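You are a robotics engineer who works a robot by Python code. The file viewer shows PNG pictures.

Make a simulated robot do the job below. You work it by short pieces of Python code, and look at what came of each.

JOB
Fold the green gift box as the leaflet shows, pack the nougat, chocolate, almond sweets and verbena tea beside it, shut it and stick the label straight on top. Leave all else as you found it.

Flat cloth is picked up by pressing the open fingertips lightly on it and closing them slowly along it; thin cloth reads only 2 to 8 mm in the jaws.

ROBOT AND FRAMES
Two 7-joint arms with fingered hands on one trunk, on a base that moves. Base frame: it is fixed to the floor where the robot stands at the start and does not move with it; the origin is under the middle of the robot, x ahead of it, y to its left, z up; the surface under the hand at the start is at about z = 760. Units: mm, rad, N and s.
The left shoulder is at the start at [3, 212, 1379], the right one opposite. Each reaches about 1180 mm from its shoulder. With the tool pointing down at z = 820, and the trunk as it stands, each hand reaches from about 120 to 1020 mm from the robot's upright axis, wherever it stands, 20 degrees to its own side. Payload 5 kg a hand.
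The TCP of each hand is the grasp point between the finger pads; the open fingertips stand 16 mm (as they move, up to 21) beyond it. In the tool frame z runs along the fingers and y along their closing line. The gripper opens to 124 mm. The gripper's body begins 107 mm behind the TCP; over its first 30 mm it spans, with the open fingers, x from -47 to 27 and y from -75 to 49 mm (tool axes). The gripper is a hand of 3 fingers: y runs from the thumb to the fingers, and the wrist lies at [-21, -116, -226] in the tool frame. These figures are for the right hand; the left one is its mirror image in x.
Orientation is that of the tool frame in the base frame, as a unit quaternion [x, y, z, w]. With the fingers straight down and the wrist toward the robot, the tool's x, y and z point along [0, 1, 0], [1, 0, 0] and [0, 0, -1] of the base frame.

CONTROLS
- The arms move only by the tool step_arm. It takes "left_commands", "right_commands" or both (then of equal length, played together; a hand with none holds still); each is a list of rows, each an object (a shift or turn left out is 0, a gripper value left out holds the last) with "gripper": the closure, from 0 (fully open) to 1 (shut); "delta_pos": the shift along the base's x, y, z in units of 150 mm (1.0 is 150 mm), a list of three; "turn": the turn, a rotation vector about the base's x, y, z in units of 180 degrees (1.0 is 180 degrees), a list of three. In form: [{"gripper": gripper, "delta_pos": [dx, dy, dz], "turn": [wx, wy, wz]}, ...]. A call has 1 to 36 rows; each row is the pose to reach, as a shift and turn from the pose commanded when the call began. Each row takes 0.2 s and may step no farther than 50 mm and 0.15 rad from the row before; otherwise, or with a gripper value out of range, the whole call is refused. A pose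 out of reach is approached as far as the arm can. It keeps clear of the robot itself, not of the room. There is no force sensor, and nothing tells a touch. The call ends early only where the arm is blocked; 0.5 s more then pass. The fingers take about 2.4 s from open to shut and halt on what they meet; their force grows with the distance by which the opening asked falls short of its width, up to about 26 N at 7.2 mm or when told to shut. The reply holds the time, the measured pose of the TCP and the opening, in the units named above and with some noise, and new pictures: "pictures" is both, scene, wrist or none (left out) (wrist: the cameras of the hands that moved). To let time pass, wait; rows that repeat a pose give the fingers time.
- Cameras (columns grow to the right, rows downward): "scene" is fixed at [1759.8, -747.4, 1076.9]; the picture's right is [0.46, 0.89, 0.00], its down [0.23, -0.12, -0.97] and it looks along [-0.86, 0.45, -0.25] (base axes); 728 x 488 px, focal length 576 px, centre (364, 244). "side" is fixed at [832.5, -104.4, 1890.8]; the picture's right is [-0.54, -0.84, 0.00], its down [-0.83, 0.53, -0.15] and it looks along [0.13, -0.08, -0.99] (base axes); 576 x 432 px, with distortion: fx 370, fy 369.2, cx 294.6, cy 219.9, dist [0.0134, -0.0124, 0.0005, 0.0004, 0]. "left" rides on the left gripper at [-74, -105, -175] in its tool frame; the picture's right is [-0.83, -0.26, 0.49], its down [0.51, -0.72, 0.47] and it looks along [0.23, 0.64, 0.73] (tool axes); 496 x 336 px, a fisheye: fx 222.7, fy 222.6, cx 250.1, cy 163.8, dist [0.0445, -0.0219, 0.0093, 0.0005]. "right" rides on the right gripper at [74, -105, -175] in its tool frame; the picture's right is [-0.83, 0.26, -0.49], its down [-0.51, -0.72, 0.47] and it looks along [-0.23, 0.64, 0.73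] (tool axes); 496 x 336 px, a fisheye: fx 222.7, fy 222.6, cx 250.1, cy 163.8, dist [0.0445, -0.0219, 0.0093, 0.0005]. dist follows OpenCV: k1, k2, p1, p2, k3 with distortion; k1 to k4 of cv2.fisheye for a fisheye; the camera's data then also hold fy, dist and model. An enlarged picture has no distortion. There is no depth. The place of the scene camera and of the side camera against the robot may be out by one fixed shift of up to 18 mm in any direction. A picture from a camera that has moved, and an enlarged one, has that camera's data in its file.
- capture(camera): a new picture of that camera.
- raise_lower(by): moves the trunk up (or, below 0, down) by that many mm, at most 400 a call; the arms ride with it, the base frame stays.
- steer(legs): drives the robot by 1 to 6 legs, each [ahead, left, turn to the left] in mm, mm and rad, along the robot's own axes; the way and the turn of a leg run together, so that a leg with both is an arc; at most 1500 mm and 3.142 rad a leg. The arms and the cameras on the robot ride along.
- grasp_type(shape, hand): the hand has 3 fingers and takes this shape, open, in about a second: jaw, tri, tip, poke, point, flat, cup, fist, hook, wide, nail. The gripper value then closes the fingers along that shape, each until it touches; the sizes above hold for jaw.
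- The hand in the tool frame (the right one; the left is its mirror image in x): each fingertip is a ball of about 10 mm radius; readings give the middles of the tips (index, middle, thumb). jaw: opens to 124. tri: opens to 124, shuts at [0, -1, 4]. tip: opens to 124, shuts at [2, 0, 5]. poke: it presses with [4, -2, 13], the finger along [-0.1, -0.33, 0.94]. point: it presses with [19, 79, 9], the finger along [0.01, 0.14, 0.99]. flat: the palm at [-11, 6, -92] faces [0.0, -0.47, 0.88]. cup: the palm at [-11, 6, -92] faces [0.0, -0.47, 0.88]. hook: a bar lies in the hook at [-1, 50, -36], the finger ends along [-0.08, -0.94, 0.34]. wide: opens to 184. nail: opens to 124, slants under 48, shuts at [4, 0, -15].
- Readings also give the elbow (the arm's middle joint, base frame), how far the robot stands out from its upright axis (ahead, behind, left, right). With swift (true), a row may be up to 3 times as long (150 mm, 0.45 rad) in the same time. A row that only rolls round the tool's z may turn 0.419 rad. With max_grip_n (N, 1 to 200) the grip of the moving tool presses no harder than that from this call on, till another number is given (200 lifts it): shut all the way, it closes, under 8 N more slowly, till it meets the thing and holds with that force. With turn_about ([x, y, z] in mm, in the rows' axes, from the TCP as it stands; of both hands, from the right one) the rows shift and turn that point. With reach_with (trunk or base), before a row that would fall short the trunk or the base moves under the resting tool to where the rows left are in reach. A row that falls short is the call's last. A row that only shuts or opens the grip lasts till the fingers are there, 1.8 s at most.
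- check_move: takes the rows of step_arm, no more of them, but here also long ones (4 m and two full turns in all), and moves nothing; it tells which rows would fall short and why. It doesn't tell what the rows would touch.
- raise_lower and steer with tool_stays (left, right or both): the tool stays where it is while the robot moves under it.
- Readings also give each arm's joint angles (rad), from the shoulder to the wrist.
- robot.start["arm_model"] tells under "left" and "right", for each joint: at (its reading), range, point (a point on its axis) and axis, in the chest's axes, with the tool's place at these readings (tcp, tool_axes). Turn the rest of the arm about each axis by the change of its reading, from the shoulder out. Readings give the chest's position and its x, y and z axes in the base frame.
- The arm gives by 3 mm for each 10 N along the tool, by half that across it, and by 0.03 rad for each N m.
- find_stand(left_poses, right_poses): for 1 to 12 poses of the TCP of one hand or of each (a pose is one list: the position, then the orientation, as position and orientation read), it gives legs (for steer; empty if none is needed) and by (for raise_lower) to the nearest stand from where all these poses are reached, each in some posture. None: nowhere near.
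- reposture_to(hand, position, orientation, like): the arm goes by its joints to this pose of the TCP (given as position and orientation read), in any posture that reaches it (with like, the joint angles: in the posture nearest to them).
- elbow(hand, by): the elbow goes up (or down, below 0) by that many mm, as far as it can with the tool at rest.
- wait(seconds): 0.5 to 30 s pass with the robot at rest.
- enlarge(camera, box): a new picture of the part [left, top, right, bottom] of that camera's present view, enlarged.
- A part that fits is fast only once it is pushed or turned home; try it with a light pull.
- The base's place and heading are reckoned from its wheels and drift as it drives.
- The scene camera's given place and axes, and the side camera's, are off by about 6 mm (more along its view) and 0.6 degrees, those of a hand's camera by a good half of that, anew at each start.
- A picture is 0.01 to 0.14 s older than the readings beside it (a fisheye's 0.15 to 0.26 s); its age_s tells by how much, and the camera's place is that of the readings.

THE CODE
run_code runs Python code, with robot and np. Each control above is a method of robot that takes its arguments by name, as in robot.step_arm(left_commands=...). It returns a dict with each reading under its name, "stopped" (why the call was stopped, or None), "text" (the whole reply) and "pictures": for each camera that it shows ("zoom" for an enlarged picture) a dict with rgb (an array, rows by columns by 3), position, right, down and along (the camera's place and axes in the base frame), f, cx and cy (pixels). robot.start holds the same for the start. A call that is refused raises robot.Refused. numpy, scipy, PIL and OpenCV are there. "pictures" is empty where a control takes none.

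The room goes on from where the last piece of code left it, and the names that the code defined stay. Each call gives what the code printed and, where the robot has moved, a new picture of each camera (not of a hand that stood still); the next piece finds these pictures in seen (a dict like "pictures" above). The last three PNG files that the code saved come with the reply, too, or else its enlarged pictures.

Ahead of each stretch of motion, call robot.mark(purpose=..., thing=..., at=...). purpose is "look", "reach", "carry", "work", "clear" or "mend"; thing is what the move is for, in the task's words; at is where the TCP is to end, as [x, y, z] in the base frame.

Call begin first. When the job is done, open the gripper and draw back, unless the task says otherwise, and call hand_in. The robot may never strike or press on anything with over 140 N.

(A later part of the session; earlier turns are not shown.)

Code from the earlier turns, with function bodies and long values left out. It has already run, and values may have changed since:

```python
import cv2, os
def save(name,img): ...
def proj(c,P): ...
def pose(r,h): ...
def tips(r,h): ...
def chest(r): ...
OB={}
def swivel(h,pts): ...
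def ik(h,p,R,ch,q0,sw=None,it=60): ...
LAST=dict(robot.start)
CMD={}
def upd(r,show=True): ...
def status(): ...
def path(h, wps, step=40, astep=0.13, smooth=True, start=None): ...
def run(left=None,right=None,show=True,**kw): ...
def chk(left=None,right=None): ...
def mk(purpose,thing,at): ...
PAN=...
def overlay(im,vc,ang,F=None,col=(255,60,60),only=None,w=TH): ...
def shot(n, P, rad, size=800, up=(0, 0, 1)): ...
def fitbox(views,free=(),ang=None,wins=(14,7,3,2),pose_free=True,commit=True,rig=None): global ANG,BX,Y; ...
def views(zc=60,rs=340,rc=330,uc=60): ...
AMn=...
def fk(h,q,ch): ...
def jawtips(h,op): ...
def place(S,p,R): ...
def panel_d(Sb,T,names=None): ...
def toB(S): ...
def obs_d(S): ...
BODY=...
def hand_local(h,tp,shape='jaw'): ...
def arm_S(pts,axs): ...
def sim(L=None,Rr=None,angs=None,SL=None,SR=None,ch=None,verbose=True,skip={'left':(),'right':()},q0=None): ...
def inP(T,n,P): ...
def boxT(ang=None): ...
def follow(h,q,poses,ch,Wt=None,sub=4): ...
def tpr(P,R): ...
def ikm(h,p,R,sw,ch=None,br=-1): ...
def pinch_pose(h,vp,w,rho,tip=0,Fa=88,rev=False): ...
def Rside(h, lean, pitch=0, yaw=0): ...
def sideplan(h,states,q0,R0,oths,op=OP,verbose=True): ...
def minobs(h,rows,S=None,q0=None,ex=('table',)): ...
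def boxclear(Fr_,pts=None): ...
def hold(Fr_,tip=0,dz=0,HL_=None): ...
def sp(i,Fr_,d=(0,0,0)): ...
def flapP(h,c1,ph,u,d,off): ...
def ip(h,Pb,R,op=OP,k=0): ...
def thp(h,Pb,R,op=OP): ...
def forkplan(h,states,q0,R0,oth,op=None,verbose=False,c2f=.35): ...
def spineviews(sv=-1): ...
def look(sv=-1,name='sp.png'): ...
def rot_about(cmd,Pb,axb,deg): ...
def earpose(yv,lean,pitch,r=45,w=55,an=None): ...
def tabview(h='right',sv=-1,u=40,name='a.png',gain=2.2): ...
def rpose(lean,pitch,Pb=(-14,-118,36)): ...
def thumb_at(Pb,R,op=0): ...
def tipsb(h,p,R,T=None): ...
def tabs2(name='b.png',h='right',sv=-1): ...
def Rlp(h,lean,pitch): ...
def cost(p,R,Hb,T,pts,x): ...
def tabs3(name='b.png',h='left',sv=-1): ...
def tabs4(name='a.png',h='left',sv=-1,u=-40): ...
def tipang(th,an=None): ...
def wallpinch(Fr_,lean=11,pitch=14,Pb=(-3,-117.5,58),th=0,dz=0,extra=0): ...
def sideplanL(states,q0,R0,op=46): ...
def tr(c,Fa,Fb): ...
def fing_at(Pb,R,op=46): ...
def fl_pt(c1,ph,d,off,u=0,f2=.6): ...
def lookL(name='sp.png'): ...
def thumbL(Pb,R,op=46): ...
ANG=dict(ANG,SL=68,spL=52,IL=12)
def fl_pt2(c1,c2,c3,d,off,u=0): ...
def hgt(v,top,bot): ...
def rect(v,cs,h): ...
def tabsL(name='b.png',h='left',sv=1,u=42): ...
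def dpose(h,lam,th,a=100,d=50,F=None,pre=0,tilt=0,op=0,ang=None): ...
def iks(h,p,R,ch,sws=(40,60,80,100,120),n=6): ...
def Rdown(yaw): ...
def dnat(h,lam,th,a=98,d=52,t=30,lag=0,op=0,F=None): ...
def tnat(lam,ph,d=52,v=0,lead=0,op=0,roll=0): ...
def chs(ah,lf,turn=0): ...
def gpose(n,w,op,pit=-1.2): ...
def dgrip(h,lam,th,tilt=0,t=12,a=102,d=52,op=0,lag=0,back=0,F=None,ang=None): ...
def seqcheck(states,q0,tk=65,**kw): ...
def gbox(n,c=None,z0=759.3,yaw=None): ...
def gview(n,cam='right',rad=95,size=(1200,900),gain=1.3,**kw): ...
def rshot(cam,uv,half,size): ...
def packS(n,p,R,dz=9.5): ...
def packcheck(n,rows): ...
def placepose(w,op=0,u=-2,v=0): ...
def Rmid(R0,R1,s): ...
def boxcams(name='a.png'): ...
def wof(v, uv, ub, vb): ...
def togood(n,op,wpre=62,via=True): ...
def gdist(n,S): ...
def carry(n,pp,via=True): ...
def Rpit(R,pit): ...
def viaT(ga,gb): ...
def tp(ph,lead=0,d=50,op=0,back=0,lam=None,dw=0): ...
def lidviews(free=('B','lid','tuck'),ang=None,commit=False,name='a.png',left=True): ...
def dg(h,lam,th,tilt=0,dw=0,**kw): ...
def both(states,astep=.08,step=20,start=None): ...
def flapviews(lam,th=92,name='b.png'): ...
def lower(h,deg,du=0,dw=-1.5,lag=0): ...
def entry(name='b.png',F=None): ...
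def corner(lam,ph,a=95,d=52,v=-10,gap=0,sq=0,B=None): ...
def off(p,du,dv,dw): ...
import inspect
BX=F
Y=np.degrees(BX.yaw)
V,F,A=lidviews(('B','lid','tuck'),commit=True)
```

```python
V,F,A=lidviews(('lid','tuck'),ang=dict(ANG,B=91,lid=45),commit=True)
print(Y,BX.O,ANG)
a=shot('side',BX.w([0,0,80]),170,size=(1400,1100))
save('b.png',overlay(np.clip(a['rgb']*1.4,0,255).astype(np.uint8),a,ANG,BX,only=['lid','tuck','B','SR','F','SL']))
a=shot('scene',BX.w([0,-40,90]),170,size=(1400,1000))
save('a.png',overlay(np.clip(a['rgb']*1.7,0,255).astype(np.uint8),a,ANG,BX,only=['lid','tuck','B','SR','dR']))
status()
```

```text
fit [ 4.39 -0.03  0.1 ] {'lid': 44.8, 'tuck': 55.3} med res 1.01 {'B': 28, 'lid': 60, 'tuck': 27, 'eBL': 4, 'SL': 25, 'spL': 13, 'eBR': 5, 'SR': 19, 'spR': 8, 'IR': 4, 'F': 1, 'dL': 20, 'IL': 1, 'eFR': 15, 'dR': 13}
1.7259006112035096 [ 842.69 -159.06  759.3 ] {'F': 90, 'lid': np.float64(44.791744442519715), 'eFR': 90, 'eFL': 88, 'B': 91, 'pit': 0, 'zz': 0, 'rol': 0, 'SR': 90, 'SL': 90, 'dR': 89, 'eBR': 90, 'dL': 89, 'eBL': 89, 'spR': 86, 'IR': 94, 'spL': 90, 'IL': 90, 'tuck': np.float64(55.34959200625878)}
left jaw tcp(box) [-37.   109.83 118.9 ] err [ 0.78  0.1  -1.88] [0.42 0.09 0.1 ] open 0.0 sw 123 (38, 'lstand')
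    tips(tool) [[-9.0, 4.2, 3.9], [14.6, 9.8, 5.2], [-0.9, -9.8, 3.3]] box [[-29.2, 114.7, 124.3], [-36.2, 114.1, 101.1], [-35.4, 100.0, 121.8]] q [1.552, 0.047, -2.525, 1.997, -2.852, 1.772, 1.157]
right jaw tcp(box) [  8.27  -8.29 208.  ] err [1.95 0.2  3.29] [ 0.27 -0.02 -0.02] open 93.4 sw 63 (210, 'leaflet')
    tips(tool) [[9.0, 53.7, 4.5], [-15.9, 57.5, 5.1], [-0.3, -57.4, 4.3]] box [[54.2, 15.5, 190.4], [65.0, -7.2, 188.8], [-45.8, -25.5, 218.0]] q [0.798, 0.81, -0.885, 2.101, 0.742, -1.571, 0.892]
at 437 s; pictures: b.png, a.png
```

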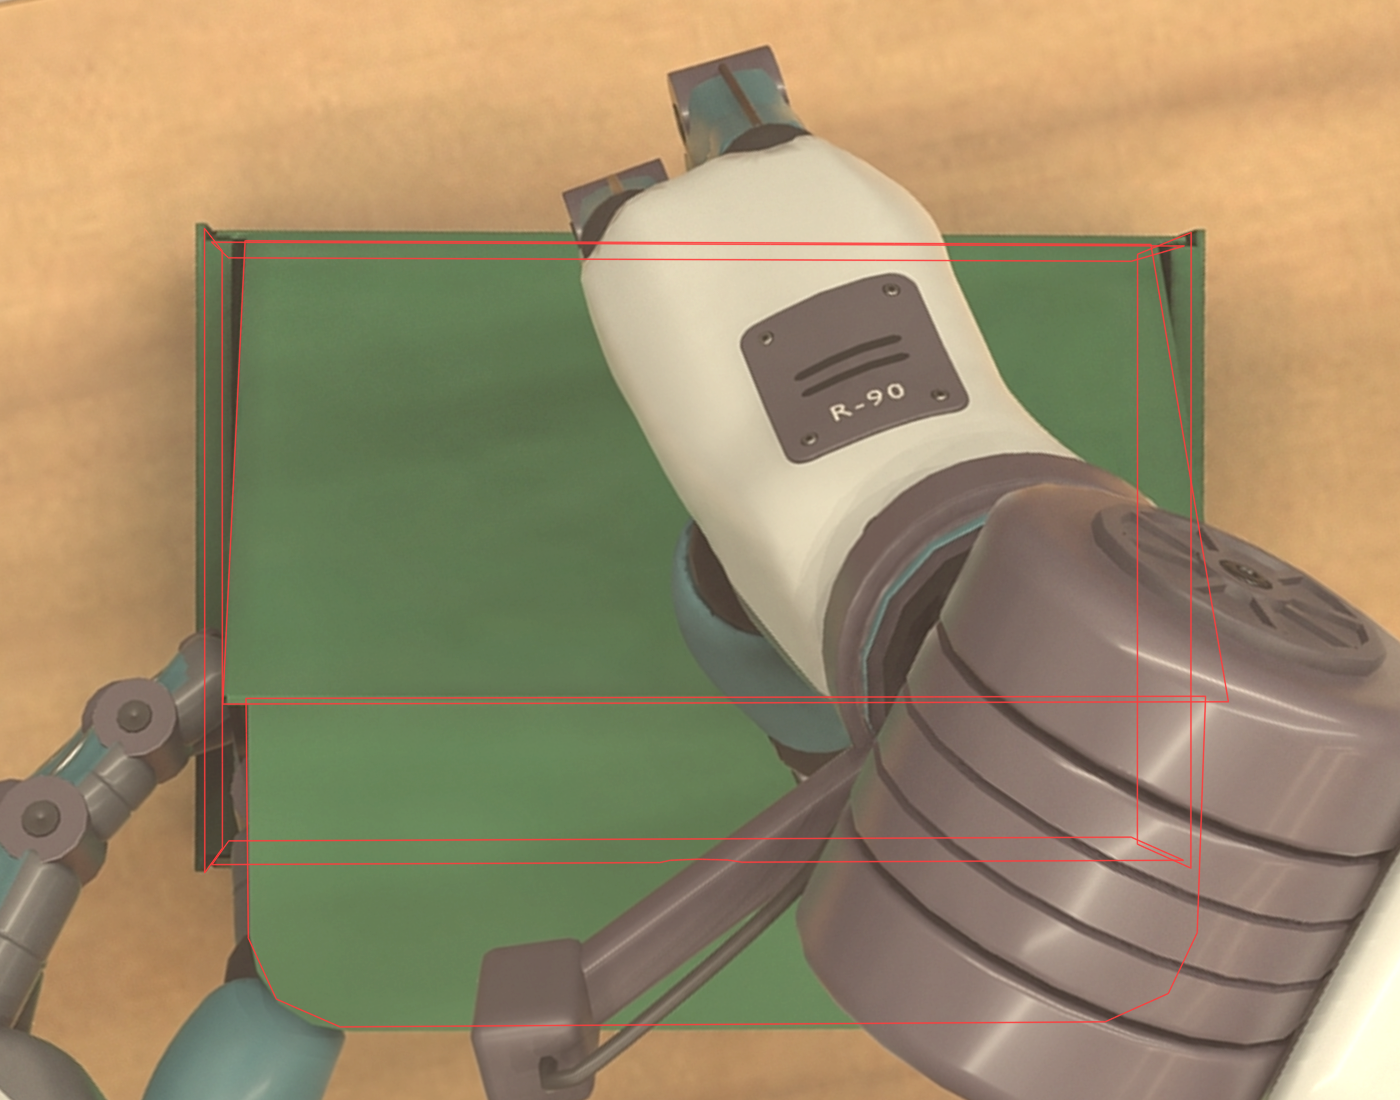

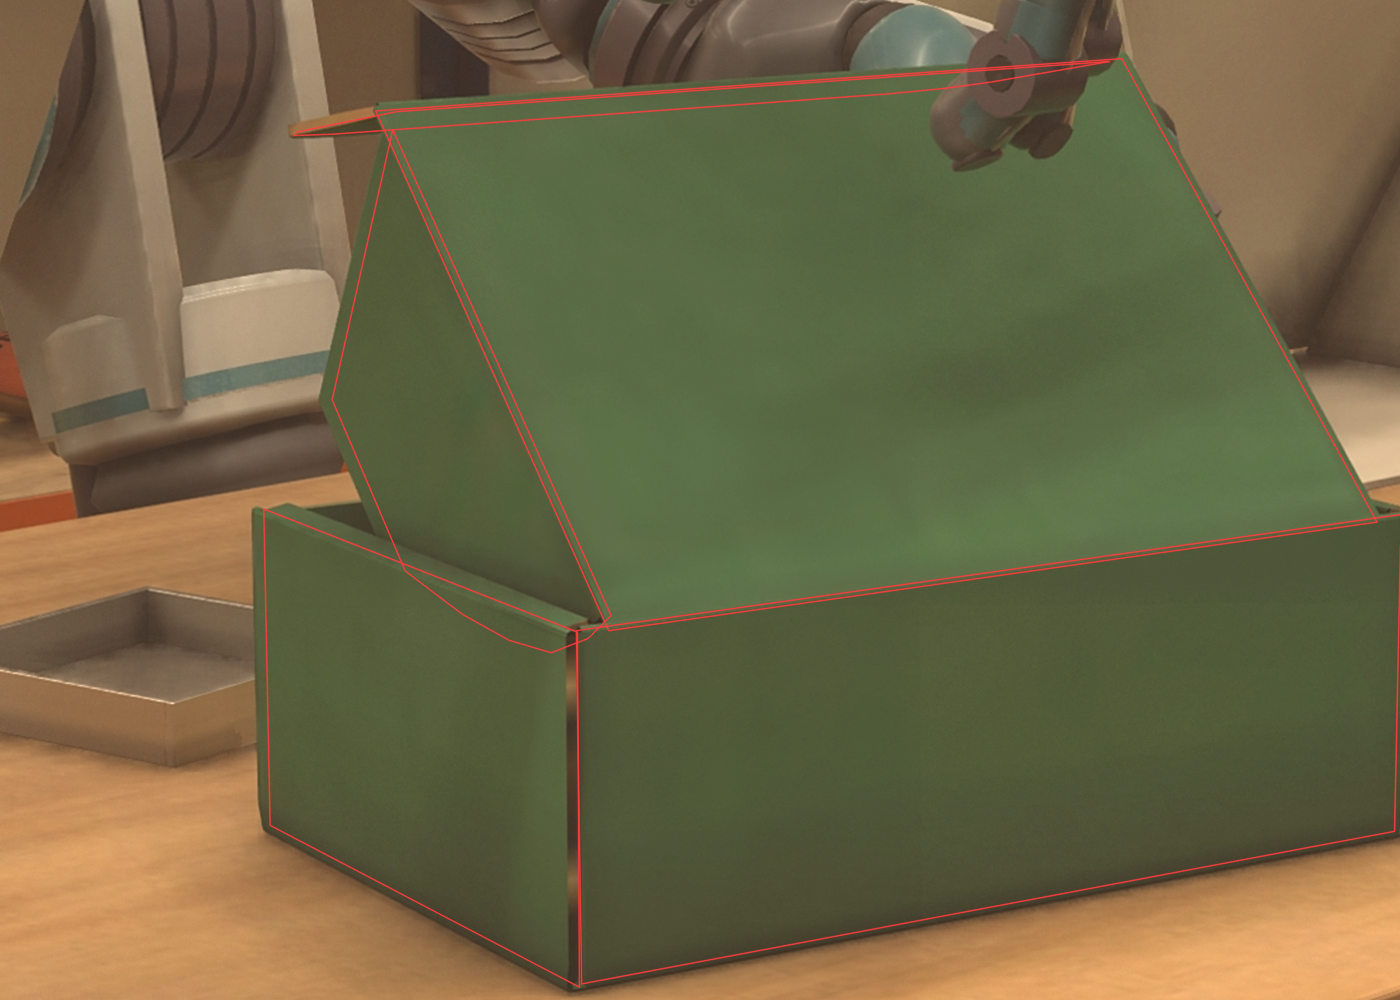

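```python
ANG.update(lid=44.8,tuck=55.3)
pL,RL=pose(LAST,'left')
print('left axes in box',(BX.R.T@RL).round(2))
S=place(hand_local('left',LAST['left_fingertips']),pL,RL);Sb=toB(S)
pd=panel_d(Sb,boxT())
names=list(pd);pa=np.array(list(pd.values()))
for i in range(len(Sb)): print(i,Sb[i].round(0),names[int(pa[:,i].argmin())],pa[:,i].min().round(1),'tuck',pd['tuck'][i].round(1),'dL',pd['dL'][i].round(1),'lid',pd['lid'][i].round(1))
T=boxT()
for n in('dL','tuck','lid'):
    poly=np.array(PAN[n][3]);print(n,(np.c_[poly,np.zeros(len(poly))]@T[n][0].T+T[n][1]).round(0).tolist())
```

```text
left axes in box [[-0.39  0.18  0.9 ]
 [-0.23  0.93 -0.28]
 [-0.89 -0.32 -0.32]]
0 [-29. 115. 124.  10.] dL -7.4 tuck 51.3 dL -7.4 lid 31.9
1 [-35. 122. 126.  10.] dL 0.5 tuck 51.2 dL 0.5 lid 37.1
2 [-42. 130. 127.  12.] dL 5.9 tuck 49.5 dL 5.9 lid 40.8
3 [-53. 140. 130.  10.] dL 17.4 tuck 51.0 dL 17.4 lid 51.5
4 [-64. 150. 133.  13.] dL 26.8 tuck 50.0 dL 26.8 lid 58.4
5 [-81. 158. 140.  12.] dL 43.0 tuck 51.2 dL 43.0 lid 69.6
6 [-97. 166. 146.  12.] tuck 55.6 tuck 55.6 dL 60.2 lid 81.5
7 [-113.  174.  152.   14.] tuck 63.4 tuck 63.4 dL 76.6 lid 94.1
8 [-36. 114. 101.  10.] dL -8.3 tuck 72.5 dL -8.3 lid 53.3
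9 [-40. 123. 100.  10.] dL 1.4 tuck 74.6 dL 1.4 lid 58.1
10 [-44. 133. 100.  12.] spL 7.5 tuck 75.1 dL 8.5 lid 61.5
11 [-56. 146. 102.  10.] spL 19.5 tuck 77.6 dL 23.6 lid 74.4
12 [-68. 159. 103.  13.] spL 28.5 tuck 77.7 dL 34.9 lid 83.7
13 [-87. 163. 110.  12.] SL 37.7 tuck 74.8 dL 45.8 lid 93.9
14 [-106.  168.  117.   12.] SL 50.7 tuck 74.8 dL 60.1 lid 102.9
15 [-124.  172.  124.   14.] SL 65.2 tuck 76.8 dL 75.1 lid 112.4
16 [-35. 100. 122.  10.] dL -1.0 tuck 51.4 dL -1.0 lid 37.3
17 [-46.  99. 128.  10.] dL 0.6 tuck 43.9 dL 0.6 lid 41.1
18 [-57.  98. 134.  13.] dL 0.7 tuck 33.0 dL 0.7 lid 41.5
19 [-75.  99. 143.  12.] dL 16.9 tuck 21.0 dL 16.9 lid 47.7
20 [-92. 100. 153.  14.] tuck 6.1 tuck 6.1 dL 33.7 lid 53.9
21 [-114.  105.  165.   19.] tuck -1.2 tuck -1.2 dL 52.6 lid 65.1
22 [-134.  110.  175.   19.] tuck 16.0 tuck 16.0 dL 74.1 lid 82.2
23 [-123.  160.  155.   20.] tuck 46.8 tuck 46.8 dL 68.9 lid 87.1
24 [-131.  155.  135.   20.] tuck 54.0 tuck 54.0 dL 66.5 lid 99.3
25 [-141.  137.  165.   20.] tuck 35.7 tuck 35.7 dL 78.6 lid 92.6
26 [-149.  131.  144.   20.] tuck 45.7 tuck 45.7 dL 77.4 lid 105.5
27 [-161.  116.  174.   21.] tuck 41.0 tuck 41.0 dL 96.2 lid 107.2
28 [-170.  110.  153.   21.] tuck 49.7 tuck 49.7 dL 96.2 lid 119.4
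29 [-183.   95.  177.   21.] tuck 56.7 tuck 56.7 dL 119.2 lid 129.3
30 [-192.   90.  158.   21.] tuck 65.9 tuck 65.9 dL 120.2 lid 140.2
31 [-208.   85.  176.   38.] tuck 63.7 tuck 63.7 dL 125.6 lid 137.1
32 [-196.   73.  282.   20.] tuck 120.9 tuck 120.9 dL 178.5 lid 168.4
33 [-196.   78.  258.    8.] tuck 115.0 tuck 115.0 dL 178.3 lid 169.0
34 [-196.   82.  235.    8.] tuck 100.7 tuck 100.7 dL 168.6 lid 161.5
35 [-197.   86.  215.   10.] tuck 90.1 tuck 90.1 dL 159.2 lid 156.2
dL [[73.0, 111.0, 84.0], [64.0, 112.0, 77.0], [47.0, 112.0, 71.0], [28.0, 112.0, 70.0], [6.0, 112.0, 71.0], [-21.0, 113.0, 77.0], [-58.0, 113.0, 113.0], [-27.0, 111.0, 182.0]]
tuck [[-32.0, -105.0, 188.0], [-85.0, -105.0, 178.0], [-99.0, -99.0, 175.0], [-105.0, -85.0, 174.0], [-105.0, 85.0, 174.0], [-99.0, 99.0, 175.0], [-85.0, 105.0, 178.0], [-32.0, 105.0, 188.0]]
lid [[77.0, -110.0, 83.0], [-31.0, -110.0, 188.0], [-31.0, 110.0, 188.0], [77.0, 110.0, 83.0]]
at 437 s; pictures: none, as the robot has not moved
```

```python
c0=corner(44.8,55.3,gap=8);c1=corner(44.8,55.3,gap=0)
for c in(c0,c1): print(BX.b(c[0]),np.degrees(np.arctan2(*( (BX.R.T@c[1])[[2,0],1]))),124*(1-c[2]),tipsb('right',c[0],c[1],jawtips('right',124*(1-c[2]))).round(1).tolist())
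R1=path('right',[c0,c1],step=12,astep=0.08)
print(len(R1));q=sim(None,R1,skip={'left':list(range(23)),'right':()})
# tuck stage
st=[(44.8,55.3,52,0),(46.5,68,50,2),(49,82,48,4),(51.5,96,46,6),(54,110,44,7),(59,110,44,7),(63,108,44,7),(68,106,44,6)]
W=[corner(l,p,d=d,sq=s) for l,p,d,s in st]
for (l,p,d,s),c in zip(st,W):
    T=boxT(dict(ANG,lid=l,tuck=p));tip=T['tuck'][0]@np.array([308+74.5,0,0])+T['tuck'][1]
    print(l,p,'tcp',BX.b(c[0]).round(1),'pitch %.1f'%np.degrees(np.arctan2(*((BX.R.T@c[1])[[2,0],1]))),'op %.1f'%(124*(1-c[2])),'tuck tip',tip.round(1),'thumb',tipsb('right',c[0],c[1],jawtips('right',124*(1-c[2])+s))[2].round(1))
qs=follow('right',q['right'],[(c[0],c[1]) for c in W],chest(LAST))
for a in qs: print(a.round(2))
```

```text
[-31.65 -10.   182.82] -16.393671661692775 92.9985610054738 [[20.8, -2.0, 162.7], [21.1, -26.0, 162.1], [-86.7, -10.0, 195.9]]
[-33.67 -10.   176.03] -16.382664802489696 85.57405951381503 [[15.2, -2.0, 157.0], [15.6, -26.0, 156.3], [-85.2, -10.0, 188.0]]
5
left obs (38, 0, 47, 'lstand') box (36, 0, 25, 'tuck') ikerr 0.0 lim 0.01 |q6|min 1.77 sw end 124 q [ 1.55  0.04 -2.53  2.   -2.85  1.77  1.17]
right obs (166, 4, 8, 'table') box (-1, 4, 16, 'tuck') ikerr 0.0 lim 0.30 |q6|min 1.61 sw end 61 q [ 0.71  0.78 -0.89  2.16  0.63 -1.7   1.21]
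between 72 at 4 of 5
44.8 55.3 tcp [-33.7 -10.  176. ] pitch -16.4 op 85.6 tuck tip [-105.3    0.   173.9] thumb [-85.2 -10.  188. ]
46.5 68 tcp [-35.2 -10.  167.4] pitch -9.1 op 78.0 tuck tip [-102.8    0.   152.8] thumb [-85.  -10.  172.4]
49 82 tcp [-36.1 -10.  157.4] pitch -0.8 op 69.0 tuck tip [-95.6   0.  129.9] thumb [-82.6 -10.  155.1]
51.5 96 tcp [-35.3 -10.  148.6] pitch 7.1 op 59.0 tuck tip [-83.5   0.  110.8] thumb [-77.1 -10.  140.4]
54 110 tcp [-33.5 -10.  141.2] pitch 14.5 op 49.2 tuck tip [-67.9   0.   96.8] thumb [-69.6 -10.  128.8]
59 110 tcp [-38.2 -10.  131.5] pitch 19.5 op 49.2 tuck tip [-68.6   0.   84.2] thumb [-73.1 -10.  116. ]
63 108 tcp [-42.1 -10.  123.7] pitch 22.6 op 50.3 tuck tip [-70.9   0.   74.5] thumb [-76.6 -10.  106.1]
68 106 tcp [-45.9 -10.  113.6] pitch 26.8 op 52.5 tuck tip [-72.3   0.   62. ] thumb [-79.6 -10.   93.2]
[ 0.71  0.78 -0.89  2.16  0.63 -1.7   1.21]
[ 0.67  0.8  -0.93  2.22  0.47 -1.65  1.26]
[ 0.62  0.82 -0.98  2.26  0.27 -1.6   1.3 ]
[ 0.58  0.83 -1.03  2.28  0.06 -1.56  1.35]
[ 0.54  0.83 -1.08  2.28 -0.13 -1.52  1.4 ]
[ 0.5   0.83 -1.12  2.27 -0.28 -1.49  1.45]
[ 0.47  0.83 -1.14  2.26 -0.38 -1.48  1.48]
[ 0.44  0.82 -1.17  2.24 -0.51 -1.46  1.52]
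at 437 s; pictures: none, as the robot has not moved
```

```python
c0=corner(44.8,55.3,gap=8);c1=corner(44.8,55.3,gap=0);c1[0]=c1[0]+[0,0,-2.5]
R1=path('right',[c0,c1],step=12,astep=0.08)
mk('reach','tuck flap and lid',c1[0])
r=run(right=R1+[R1[-1]],max_grip_n=200)
V,F,A=lidviews(('lid','tuck'))
save('b.png',np.clip(shot('right',BX.w([-35,-10,175]),110,size=(1100,900))['rgb']*1.3,0,255).astype(np.uint8))
```

```text
left jaw tcp(box) [-37.08 110.23 118.5 ] err [ 0.69  0.51 -2.28] [ 0.51 -0.1   0.2 ] open 0.0 sw 123 (37, 'lstand')
    tips(tool) [[-9.1, 4.5, 2.8], [14.6, 9.8, 5.2], [-0.8, -10.0, 3.9]] box [[-30.2, 115.7, 124.3], [-36.3, 114.6, 100.7], [-35.0, 100.0, 121.1]] q [1.55, 0.045, -2.527, 1.995, -2.854, 1.775, 1.159]
right jaw tcp(box) [-32.59  -9.66 178.6 ] err [1.08 0.34 5.07] [ 0.14  0.13 -0.19] open 76.9 sw 61 (188, 'div')
    tips(tool) [[8.7, 47.1, 5.7], [-15.7, 50.7, 3.9], [0.1, -46.9, 4.1]] box [[11.0, -1.1, 159.8], [14.9, -25.5, 160.4], [-78.7, -9.4, 188.0]] q [0.703, 0.78, -0.88, 2.161, 0.634, -1.703, 1.211]
fit [-0.01 -0.33  0.04] {'lid': 44.8, 'tuck': 102.4} med res 1.01 {'B': 41, 'lid': 83, 'eBL': 5, 'SL': 27, 'spL': 13, 'eBR': 5, 'dR': 21, 'SR': 23, 'spR': 13, 'IR': 4, 'F': 1, 'tuck': 25, 'dL': 20, 'eFR': 13}
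at 439 s; pictures: scene, right, side, a.png, b.png
```

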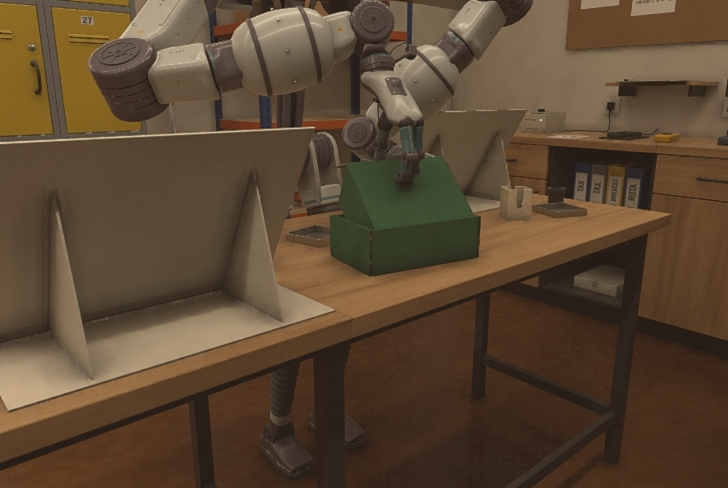

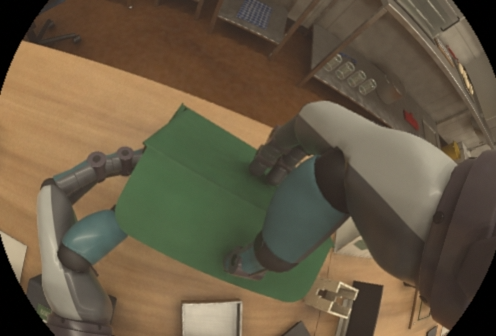

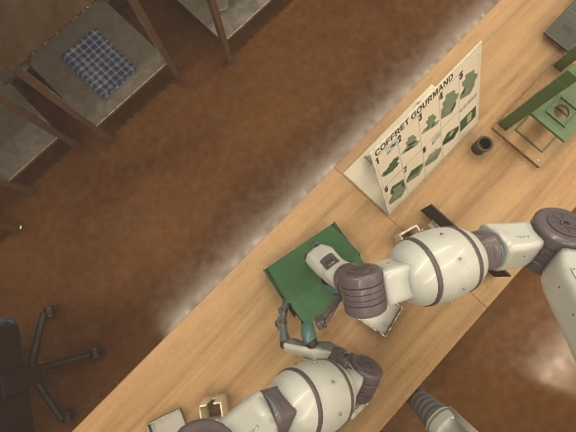

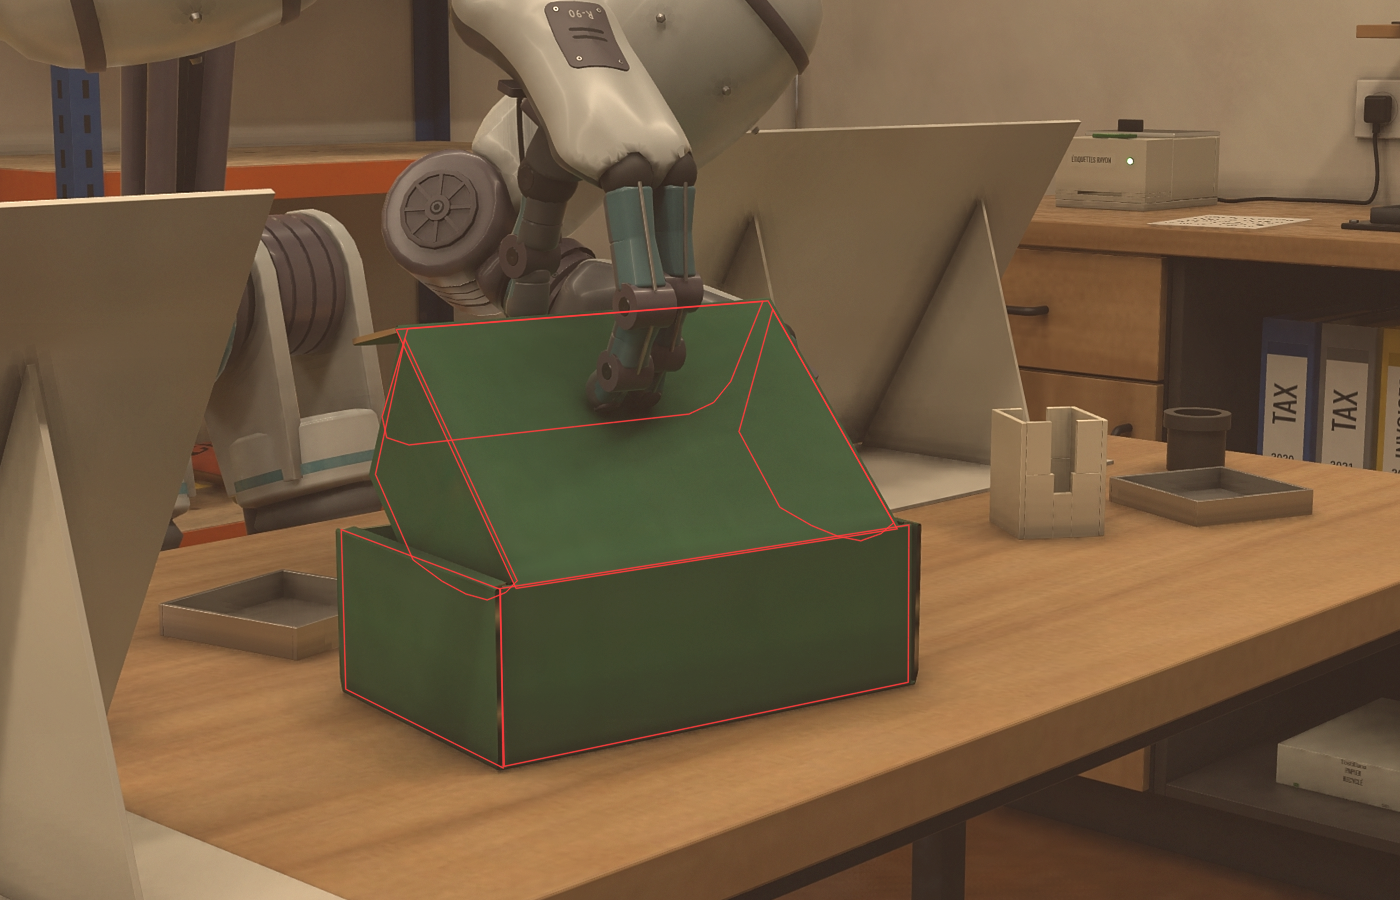

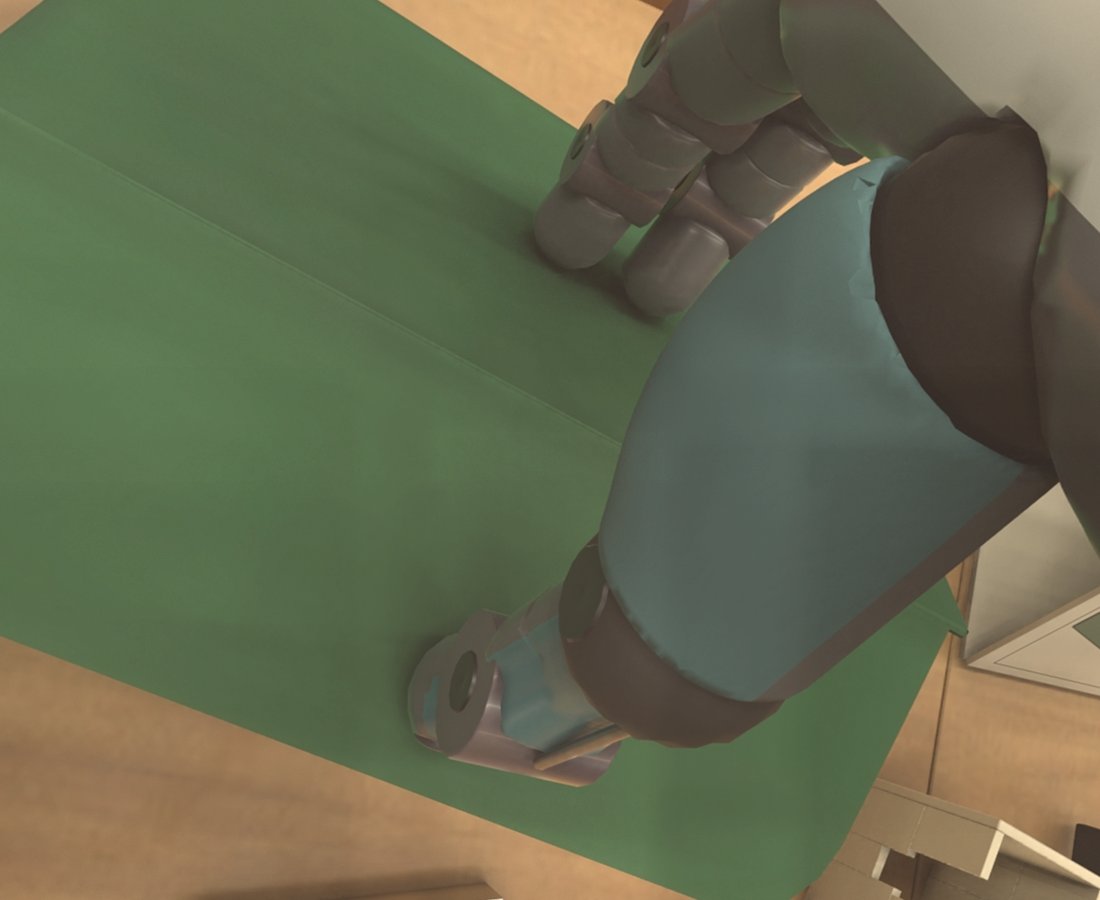

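```python
print([round(124*(1-a[2]),1) for a in R1])
print(r['text'])
c=robot.capture(camera='right');print({k:v for k,v in c.items() if k not in('pictures','text')});print(c['text'][:1500])
```

```text
[92.6, 92.7, 92.8, 93.0, 85.6]
time: 438.7
left_position: [802.3, -50.0, 877.8]
left_orientation: [-0.028, 0.812, -0.175, 0.557]
left_opening: 0.0
left_shape: jaw
left_fingertips: [[-9.1, 4.5, 2.8], [14.6, 9.8, 5.2], [-0.8, -10.0, 3.9]]
left_joint angles: [1.55, 0.045, -2.527, 1.995, -2.854, 1.775, 1.159]
left_elbow: [688.4, 177.4, 1286.1]
right_position: [810.4, -169.7, 937.9]
right_orientation: [0.69, 0.709, -0.102, -0.101]
right_opening: 76.9
right_shape: jaw
right_fingertips: [[8.7, 47.1, 5.7], [-15.7, 50.7, 3.9], [0.1, -46.9, 4.1]]
right_joint angles: [0.703, 0.78, -0.88, 2.161, 0.634, -1.703, 1.211]
right_elbow: [622.3, -603.1, 1096.1]
right joints allow a turn about the tool's z of: [1.571, -4.189]
trunk travel left (down, up): [-564.0, -1.0]
robot x, y, heading: [276.9, -142.2, 0.244]
stands out: [602.0, 260.0, 299.0, 621.0]
chest position: [262.3, -147.0, 1382.5]
chest axes: [[0.965, 0.2379, -0.1107], [-0.2394, 0.9709, 0.0], [0.1075, 0.0265, 0.9939]]
{'stopped': None, 'taken': ''}
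taken
at 439 s; pictures: none, as the robot has not moved
```

```python
upd(robot.wait(seconds=0.5))
a=shot('scene',BX.w([-35,-10,170]),110,size=(1200,800));b=np.clip(a['rgb']*1.7,0,255).astype(np.uint8)
for t in tips(LAST,'right'): cv2.circle(b,tuple(int(x) for x in proj(a,t[None])[0]),int(10*a['f']/np.linalg.norm(t-a['position'])),(255,255,0),1)
save('a.png',overlay(b,a,dict(ANG,tuck=57),BX,only=['lid','tuck']))
```

```text
left jaw tcp(box) [-36.64 111.62 116.8 ] err [ 1.13  1.89 -3.98] [ 0.38 -0.32  0.17] open 0.0 sw 123 (36, 'lstand')
    tips(tool) [[-9.8, 3.7, 3.3], [16.0, 9.5, 4.6], [-0.8, -10.0, 3.9]] box [[-29.2, 116.4, 123.4], [-36.9, 115.5, 98.0], [-34.6, 101.4, 119.5]] q [1.548, 0.044, -2.529, 1.993, -2.857, 1.778, 1.161]
right jaw tcp(box) [-32.17  -8.97 177.3 ] err [1.5  1.03 3.77] [ 0.14  0.13 -0.19] open 76.2 sw 61 (187, 'div')
    tips(tool) [[8.7, 47.1, 5.7], [-15.5, 48.9, 5.6], [0.1, -46.9, 4.1]] box [[11.4, -0.4, 158.5], [13.1, -24.6, 158.0], [-78.3, -8.7, 186.7]] q [0.705, 0.78, -0.878, 2.159, 0.635, -1.705, 1.211]
at 439 s; pictures: scene, side, a.png
```

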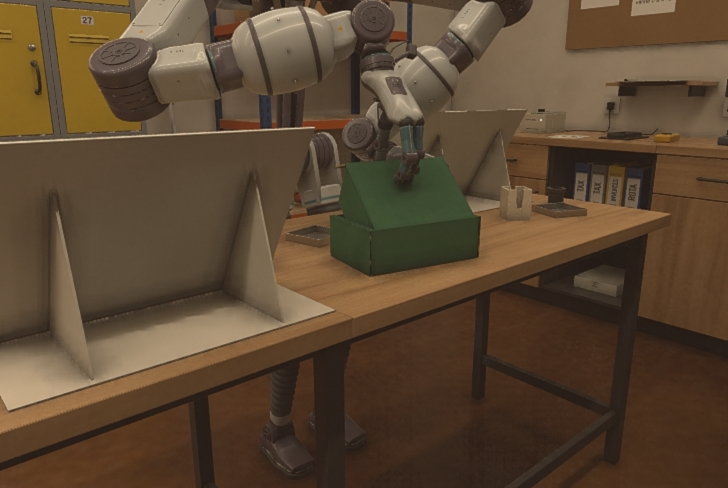

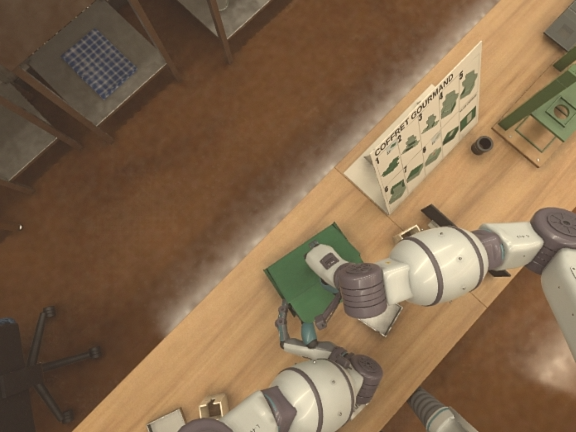

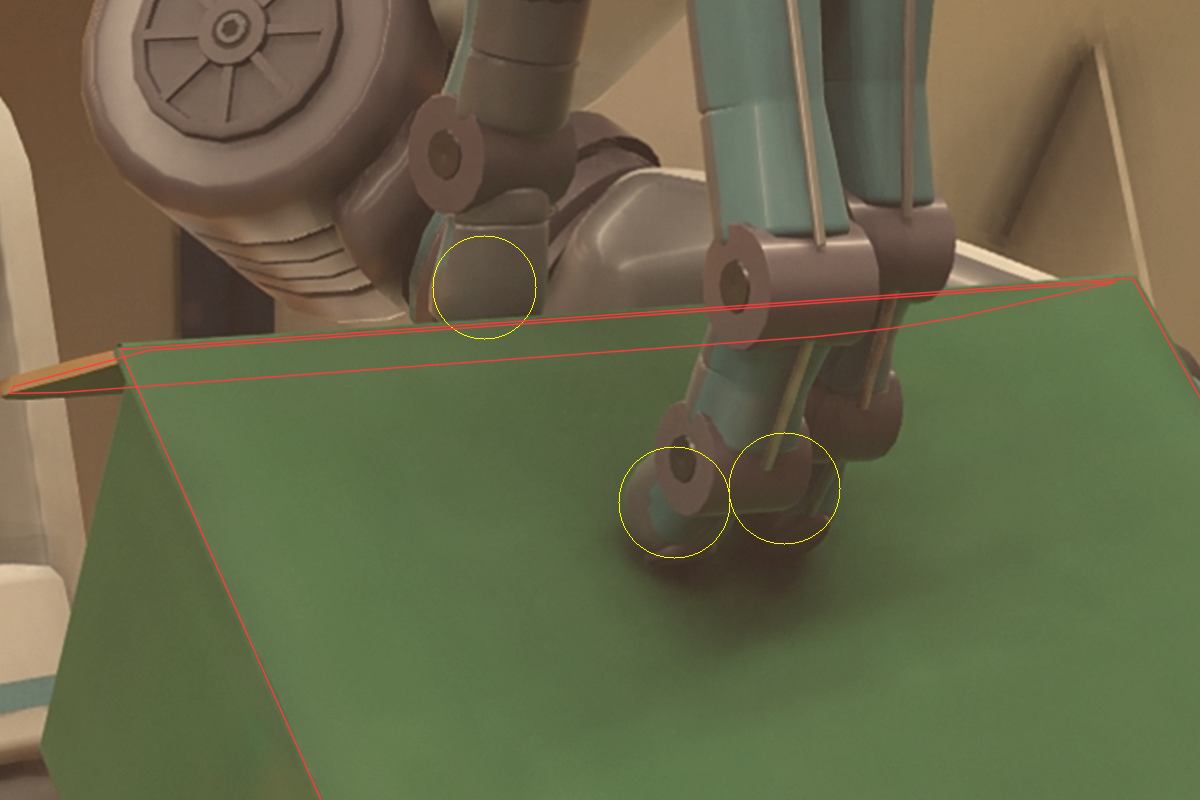

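```python
from scipy.optimize import linprog
def frange(lam,ph,a,d,mu=0.9,Ml=600,mut=0.3,Mt=None):
    Mt=min(600,600*(ph-56)/38) if Mt is None else Mt
    al=np.radians(91+lam);at=np.radians(91+lam+ph);el=np.array([np.cos(al),np.sin(al)]);et=np.array([np.cos(at),np.sin(at)]);nl=np.array([-el[1],el[0]]);nt=np.array([-et[1],et[0]])
    C=150*el;Pt=C+d*et;Pf=a*el;cr=lambda p,f:p[0]*f[1]-p[1]*f[0];e=(Pf-nl*10)-(Pt-nt*10);e/=np.linalg.norm(e)
    # x=Nt,Tt,Nf,Tf
    Fx=np.array([nt[0],et[0],nl[0],el[0]]);Fz=np.array([nt[1],et[1],nl[1],el[1]])
    Aeq=[[d,0,0,0],[cr(Pt,nt),cr(Pt,et),a,0]];beq=[Mt,Ml]
    Aub=[[-mu,1,0,0],[-mu,-1,0,0],[0,0,-mu,1],[0,0,-mu,-1],Fx+mut*Fz,-Fx+mut*Fz];bub=[0,0,0,0,3.3*mut,3.3*mut]
    P=np.array([nt@e,et@e,-nl@e,-el@e])/2;o=[]
    for s in(1,-1):
        so=linprog(s*P,Aub,bub,Aeq,beq,bounds=[(0,None),(None,None)]*2);o.append(round(P@so.x,1) if so.status==0 else None)
    return o
for lam,ph in[(45,60),(46,68),(47,75),(49,82),(50,89),(51.5,96),(53,103),(54,110),(60,110),(66,108)]:
    print(lam,ph,[frange(lam,ph,a,d) for a,d in[(98,46),(98,38),(110,46),(85,46),(98,60)]])
T=boxT(dict(ANG,tuck=57));tb=BX.b(tips(LAST,'right'))
print('fingers on lid',inP(T,'lid',tb[:2])-[158,0,0],'thumb on tuck',inP(T,'tuck',tb[2])-[308,0,0])
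cL=CMD['left'];print(BX.b(cL[0]))
```

```text
45 60 [[np.float64(-0.6), np.float64(2.3)], [np.float64(-0.6), np.float64(2.6)], [np.float64(-0.5), np.float64(2.4)], [np.float64(-0.7), np.float64(2.1)], [np.float64(-0.6), np.float64(2.0)]]
46 68 [[np.float64(0.7), np.float64(6.2)], [np.float64(1.2), np.float64(7.2)], [np.float64(0.5), np.float64(6.2)], [np.float64(0.8), np.float64(6.1)], [np.float64(0.1), np.float64(5.0)]]
47 75 [[np.float64(2.7), np.float64(9.6)], [np.float64(4.5), np.float64(11.4)], [np.float64(2.7), np.float64(9.5)], [np.float64(2.8), np.float64(9.6)], [np.float64(1.1), np.float64(7.6)]]
49 82 [[np.float64(6.6), np.float64(13.2)], [np.float64(8.7), np.float64(15.6)], [np.float64(6.9), np.float64(13.0)], [np.float64(6.3), np.float64(13.2)], [np.float64(4.1), np.float64(10.3)]]
50 89 [[np.float64(9.7), np.float64(16.7)], [np.float64(12.2), np.float64(19.8)], [np.float64(10.2), np.float64(16.5)], [np.float64(9.2), np.float64(16.7)], [np.float64(6.8), np.float64(13.1)]]
51.5 96 [[np.float64(11.6), np.float64(19.4)], [np.float64(14.4), np.float64(22.9)], [np.float64(12.1), np.float64(19.1)], [np.float64(11.1), np.float64(19.4)], [np.float64(8.4), np.float64(15.2)]]
53 103 [[np.float64(11.3), np.float64(19.7)], [np.float64(14.1), np.float64(23.1)], [np.float64(11.5), np.float64(19.5)], [np.float64(11.0), np.float64(19.6)], [np.float64(8.1), np.float64(15.6)]]
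54 110 [[np.float64(11.0), np.float64(19.9)], [np.float64(13.9), np.float64(23.1)], [np.float64(11.0), np.float64(19.7)], [np.float64(10.9), np.float64(19.8)], [np.float64(7.8), np.float64(15.9)]]
60 110 [[np.float64(11.5), np.float64(20.2)], [np.float64(14.4), np.float64(23.5)], [np.float64(11.4), np.float64(19.9)], [np.float64(11.4), np.float64(20.2)], [np.float64(8.2), np.float64(16.1)]]
66 108 [[np.float64(12.0), np.float64(20.4)], [np.float64(15.0), np.float64(23.9)], [np.float64(12.0), np.float64(20.0)], [np.float64(11.9), np.float64(20.7)], [np.float64(8.6), np.float64(16.2)]]
fingers on lid [[ 99.1   -0.37  -8.48]
 [ 97.57 -24.57  -9.3 ]] thumb on tuck [[45.25 -8.74 -8.71]]
[-37.77 109.72 120.78]
at 439 s; pictures: none, as the robot has not moved
```

```python
rng=np.random.default_rng(0)
def sols(h,p,R,ch,n=40,sws=(20,40,60,80,100,120)):
    out=[];rg=AMn[h]['rg']
    for sw in sws:
        got=[]
        for k in range(n//6):
            q0=np.array(LAST[h+'_joint angles'])+rng.normal(0,1,7)*[.3,.3,.8,.2,2,1.5,1.5]
            q,e=ik(h,p,R,ch,np.clip(q0,rg[:,0]+.1,rg[:,1]-.1),sw=sw)
            if e<1 and abs(swivel(h,fk(h,q,ch)[2])-sw)<3 and not any(np.abs(q-g).max()<.2 for g in got): got.append(q)
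        for q in got:
            pts,axs=fk(h,q,ch)[2:];od=obs_d(arm_S(pts,axs));j=np.unravel_index(np.argmin(od),od.shape)
            out.append((sw,q.round(2).tolist(),round(min((q-rg[:,0]).min(),(rg[:,1]-q).min()),2),round(od[j]),list(OB)[j[0]]))
    return out
pick=np.array([467,-53,838.]);Rp=Rpit(Rdown(10),70)
plc=BX.w([-35,0,85+41]);Rq=Rpit(Rdown(Y),65)
for D in(250,330):
    ch=chs(-D,0)
    for h in('left','right'):
        print(D,h,'pick');[print('   ',s) for s in sols(h,pick,Rp,ch)]
        print(D,h,'place');[print('   ',s) for s in sols(h,plc,Rq,ch)]
```

```text
250 left pick
    (20, [-0.11, 0.46, -0.82, 1.82, -2.0, -0.95, 2.11], np.float64(0.69), 76, 'table')
    (40, [0.14, 0.6, -1.17, 1.82, -1.76, -1.23, 2.02], np.float64(0.69), 76, 'table')
    (40, [0.14, 0.6, -1.17, 1.82, 1.39, 1.23, -1.12], np.float64(0.69), 76, 'table')
    (60, [0.47, 0.65, -1.59, 1.82, -1.55, -1.51, 1.99], np.float64(0.5), 76, 'table')
    (80, [0.78, 0.59, -2.01, 1.82, -1.34, -1.79, 2.03], np.float64(0.21), 76, 'table')
250 left place
    (20, [0.44, 0.06, -0.77, 1.32, 1.35, 0.57, -1.12], np.float64(0.46), -18, 'disp')
    (20, [0.44, 0.06, -0.77, 1.32, -1.8, -0.57, 2.02], np.float64(0.46), -18, 'disp')
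    (40, [0.6, 0.18, -1.07, 1.32, -1.5, -0.79, 1.99], np.float64(0.58), -17, 'disp')
    (40, [0.6, 0.18, -1.07, 1.32, 1.64, 0.79, -1.15], np.float64(0.58), -17, 'disp')
    (60, [0.8, 0.25, -1.4, 1.32, -1.27, -1.01, 2.04], np.float64(0.65), -13, 'disp')
    (60, [0.8, 0.25, -1.4, 1.32, 1.88, 1.01, -1.1], np.float64(0.65), -13, 'disp')
    (80, [1.01, 0.25, -1.73, 1.32, -1.04, -1.21, 2.14], np.float64(0.65), -14, 'disp')
    (100, [1.21, 0.18, -2.06, 1.32, 2.33, 1.39, -0.86], np.float64(0.51), -14, 'disp')
    (100, [1.21, 0.18, -2.06, 1.32, -0.81, -1.38, 2.28], np.float64(0.51), -15, 'disp')
    (120, [1.37, 0.06, -2.36, 1.32, -0.56, -1.52, 2.45], np.float64(0.2), -15, 'disp')
250 right pick
    (20, [0.14, 0.37, -1.19, 1.72, -1.76, -1.32, 1.85], np.float64(0.69), 78, 'table')
    (20, [0.14, 0.37, -1.19, 1.72, 1.38, 1.32, -1.29], np.float64(0.69), 78, 'table')
    (40, [0.41, 0.42, -1.53, 1.72, -1.54, -1.59, 1.83], np.float64(0.42), 78, 'table')
    (60, [0.69, 0.39, -1.88, 1.72, -1.32, -1.86, 1.87], np.float64(0.14), 78, 'table')
250 right place
    (20, [0.26, 0.2, -0.47, 1.51, -1.68, -0.69, 1.86], np.float64(0.6), 32, 'tray')
    (40, [0.4, 0.39, -0.77, 1.51, -1.44, -0.94, 1.86], np.float64(0.79), 32, 'tray')
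    (60, [0.61, 0.52, -1.13, 1.51, -1.22, -1.18, 1.93], np.float64(0.83), 32, 'tray')
    (60, [0.61, 0.52, -1.13, 1.51, 1.92, 1.18, -1.21], np.float64(0.83), 32, 'tray')
    (80, [0.87, 0.58, -1.53, 1.51, -1.01, -1.4, 2.05], np.float64(0.61), 32, 'tray')
    (100, [1.14, 0.54, -1.94, 1.51, -0.77, -1.59, 2.2], np.float64(0.42), 33, 'tray')
    (120, [1.36, 0.42, -2.3, 1.51, -0.51, -1.74, 2.4], np.float64(0.26), 35, 'tray')
330 left pick
    (20, [-0.05, 0.35, -0.69, 1.73, -2.05, -0.8, 2.18], np.float64(0.75), 76, 'table')
    (20, [-0.05, 0.35, -0.69, 1.73, 1.1, 0.8, -0.97], np.float64(0.75), 76, 'table')
    (60, [0.45, 0.61, -1.41, 1.73, -1.54, -1.34, 2.04], np.float64(0.67), 76, 'table')
    (80, [0.76, 0.6, -1.83, 1.73, -1.33, -1.61, 2.08], np.float64(0.4), 76, 'table')
330 left place
    (20, [0.57, -0.02, -0.71, 1.07, -1.97, -0.53, 2.23], np.float64(0.38), -14, 'disp')
    (40, [0.7, 0.09, -1.02, 1.07, -1.61, -0.71, 2.16], np.float64(0.49), -14, 'disp')
    (60, [0.86, 0.15, -1.34, 1.07, -1.34, -0.89, 2.18], np.float64(0.56), -14, 'disp')
    (60, [0.86, 0.15, -1.34, 1.07, 1.81, 0.89, -0.96], np.float64(0.56), -14, 'disp')
    (80, [1.03, 0.17, -1.67, 1.07, -1.08, -1.07, 2.26], np.float64(0.57), -14, 'disp')
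    (100, [1.2, 0.12, -2.0, 1.07, -0.83, -1.22, 2.38], np.float64(0.52), -15, 'disp')
330 right pick
    (20, [0.15, 0.29, -1.01, 1.63, -1.79, -1.15, 1.9], np.float64(0.69), 78, 'table')
    (40, [0.39, 0.38, -1.34, 1.63, -1.55, -1.41, 1.88], np.float64(0.6), 78, 'table')
    (40, [0.39, 0.38, -1.34, 1.63, 1.59, 1.41, -1.27], np.float64(0.6), 78, 'table')
    (60, [0.66, 0.4, -1.69, 1.63, 1.82, 1.67, -1.23], np.float64(0.34), 78, 'table')
    (60, [0.66, 0.4, -1.69, 1.63, -1.32, -1.67, 1.91], np.float64(0.34), 78, 'table')
    (80, [0.9, 0.33, -2.03, 1.63, -1.07, -1.91, 2.01], np.float64(0.09), 78, 'table')
    (80, [0.9, 0.33, -2.03, 1.63, 2.07, 1.91, -1.13], np.float64(0.09), 78, 'table')
330 right place
    (20, [0.42, 0.15, -0.46, 1.29, -1.74, -0.65, 1.96], np.float64(0.55), 32, 'tray')
    (40, [0.54, 0.32, -0.77, 1.29, 1.68, 0.87, -1.19], np.float64(0.72), 32, 'tray')
    (40, [0.54, 0.32, -0.77, 1.29, -1.46, -0.87, 1.95], np.float64(0.72), 32, 'tray')
    (60, [0.71, 0.43, -1.12, 1.29, -1.22, -1.08, 2.01], np.float64(0.84), 32, 'tray')
    (60, [0.71, 0.43, -1.12, 1.29, 1.92, 1.08, -1.13], np.float64(0.84), 32, 'tray')
    (80, [0.93, 0.49, -1.5, 1.29, -0.99, -1.28, 2.11], np.float64(0.73), 33, 'tray')
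    (80, [0.93, 0.49, -1.5, 1.29, 2.15, 1.28, -1.03], np.float64(0.71), 33, 'tray')
    (100, [1.15, 0.46, -1.89, 1.29, -0.74, -1.44, 2.26], np.float64(0.57), 33, 'tray')
    (100, [1.15, 0.46, -1.89, 1.29, 2.4, 1.44, -0.88], np.float64(0.46), 33, 'tray')
    (120, [1.35, 0.36, -2.25, 1.29, -0.48, -1.57, 2.44], np.float64(0.31), 35, 'disp')
at 439 s; pictures: none, as the robot has not moved
```

```python
pin=BX.w([45,5,100]);ch=chs(-250,0)
qL=np.array(LAST['left_joint angles'])
for yaw in(0,-30,-60,-90):
  for pit in(0,20,40):
    R=Rpit(Rdown(Y+yaw),pit);o=[]
    for sw in(70,95,120):
        q,e=ik('left',pin,R,ch,[1.2,.2,-2,1.0,-2.4,1.2,2.0],sw=sw,it=100);rg=AMn['left']['rg']
        o.append('%d: e%.0f %s'%(sw,e,q[3:].round(2)))
    print(yaw,pit,' | '.join(o))
```

```text
0 0 70: e147 [ 0.89 -2.5   0.94  2.98] | 95: e171 [ 0.86 -2.2   0.8   2.98] | 120: e187 [ 0.84 -1.89  0.63  2.98]
0 20 70: e148 [ 1.17 -2.84  0.72  2.98] | 95: e250 [ 1.1  -2.83  0.81  2.98] | 120: e295 [ 1.07 -2.66  0.73  2.98]
0 40 70: e201 [ 1.24 -2.84  0.17  2.98] | 95: e221 [ 1.23 -2.84  0.14  2.98] | 120: e235 [ 1.2  -2.84  0.11  2.98]
-30 0 70: e32 [ 0.87 -2.07  0.76  2.98] | 95: e47 [ 0.87 -1.75  0.58  2.98] | 120: e45 [ 0.87 -1.34  0.39  2.98]
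-30 20 70: e64 [ 1.09 -2.32  0.4   2.98] | 95: e136 [ 1.08 -2.41  0.25  2.98] | 120: e258 [ 1.12 -2.84  0.21  2.98]
-30 40 70: e0 [ 1.11 -1.   -0.11  2.02] | 95: e0 [ 1.11 -1.14 -0.33  2.54] | 120: e0 [ 1.11 -1.02 -0.54  2.8 ]
-60 0 70: e0 [ 0.53 -1.47  0.89  2.21] | 95: e0 [ 0.53 -1.02  0.78  2.16] | 120: e0 [ 0.53 -0.5   0.7   2.03]
-60 20 70: e0 [ 0.69 -1.06  0.7   1.88] | 95: e0 [ 0.69 -0.51  0.59  1.7 ] | 120: e0 [0.69 0.14 0.56 1.42]
-60 40 70: e0 [ 0.59 -0.42  0.75  1.28] | 95: e0 [0.59 0.13 0.73 1.09] | 120: e0 [0.59 0.68 0.78 0.91]
-90 0 70: e195 [ 0.05 -0.41  1.38  1.54] | 95: e212 [ 0.05 -0.18  1.37  1.54] | 120: e233 [0.3  0.94 1.22 1.56]
-90 20 70: e170 [0.29 0.54 1.19 1.42] | 95: e104 [0.32 0.89 1.16 1.37] | 120: e267 [0.05 1.04 1.27 1.43]
-90 40 70: e235 [0.05 0.46 1.34 1.34] | 95: e168 [0.35 1.19 1.22 1.11] | 120: e315 [0.05 1.37 1.34 1.17]
at 439 s; pictures: none, as the robot has not moved
```

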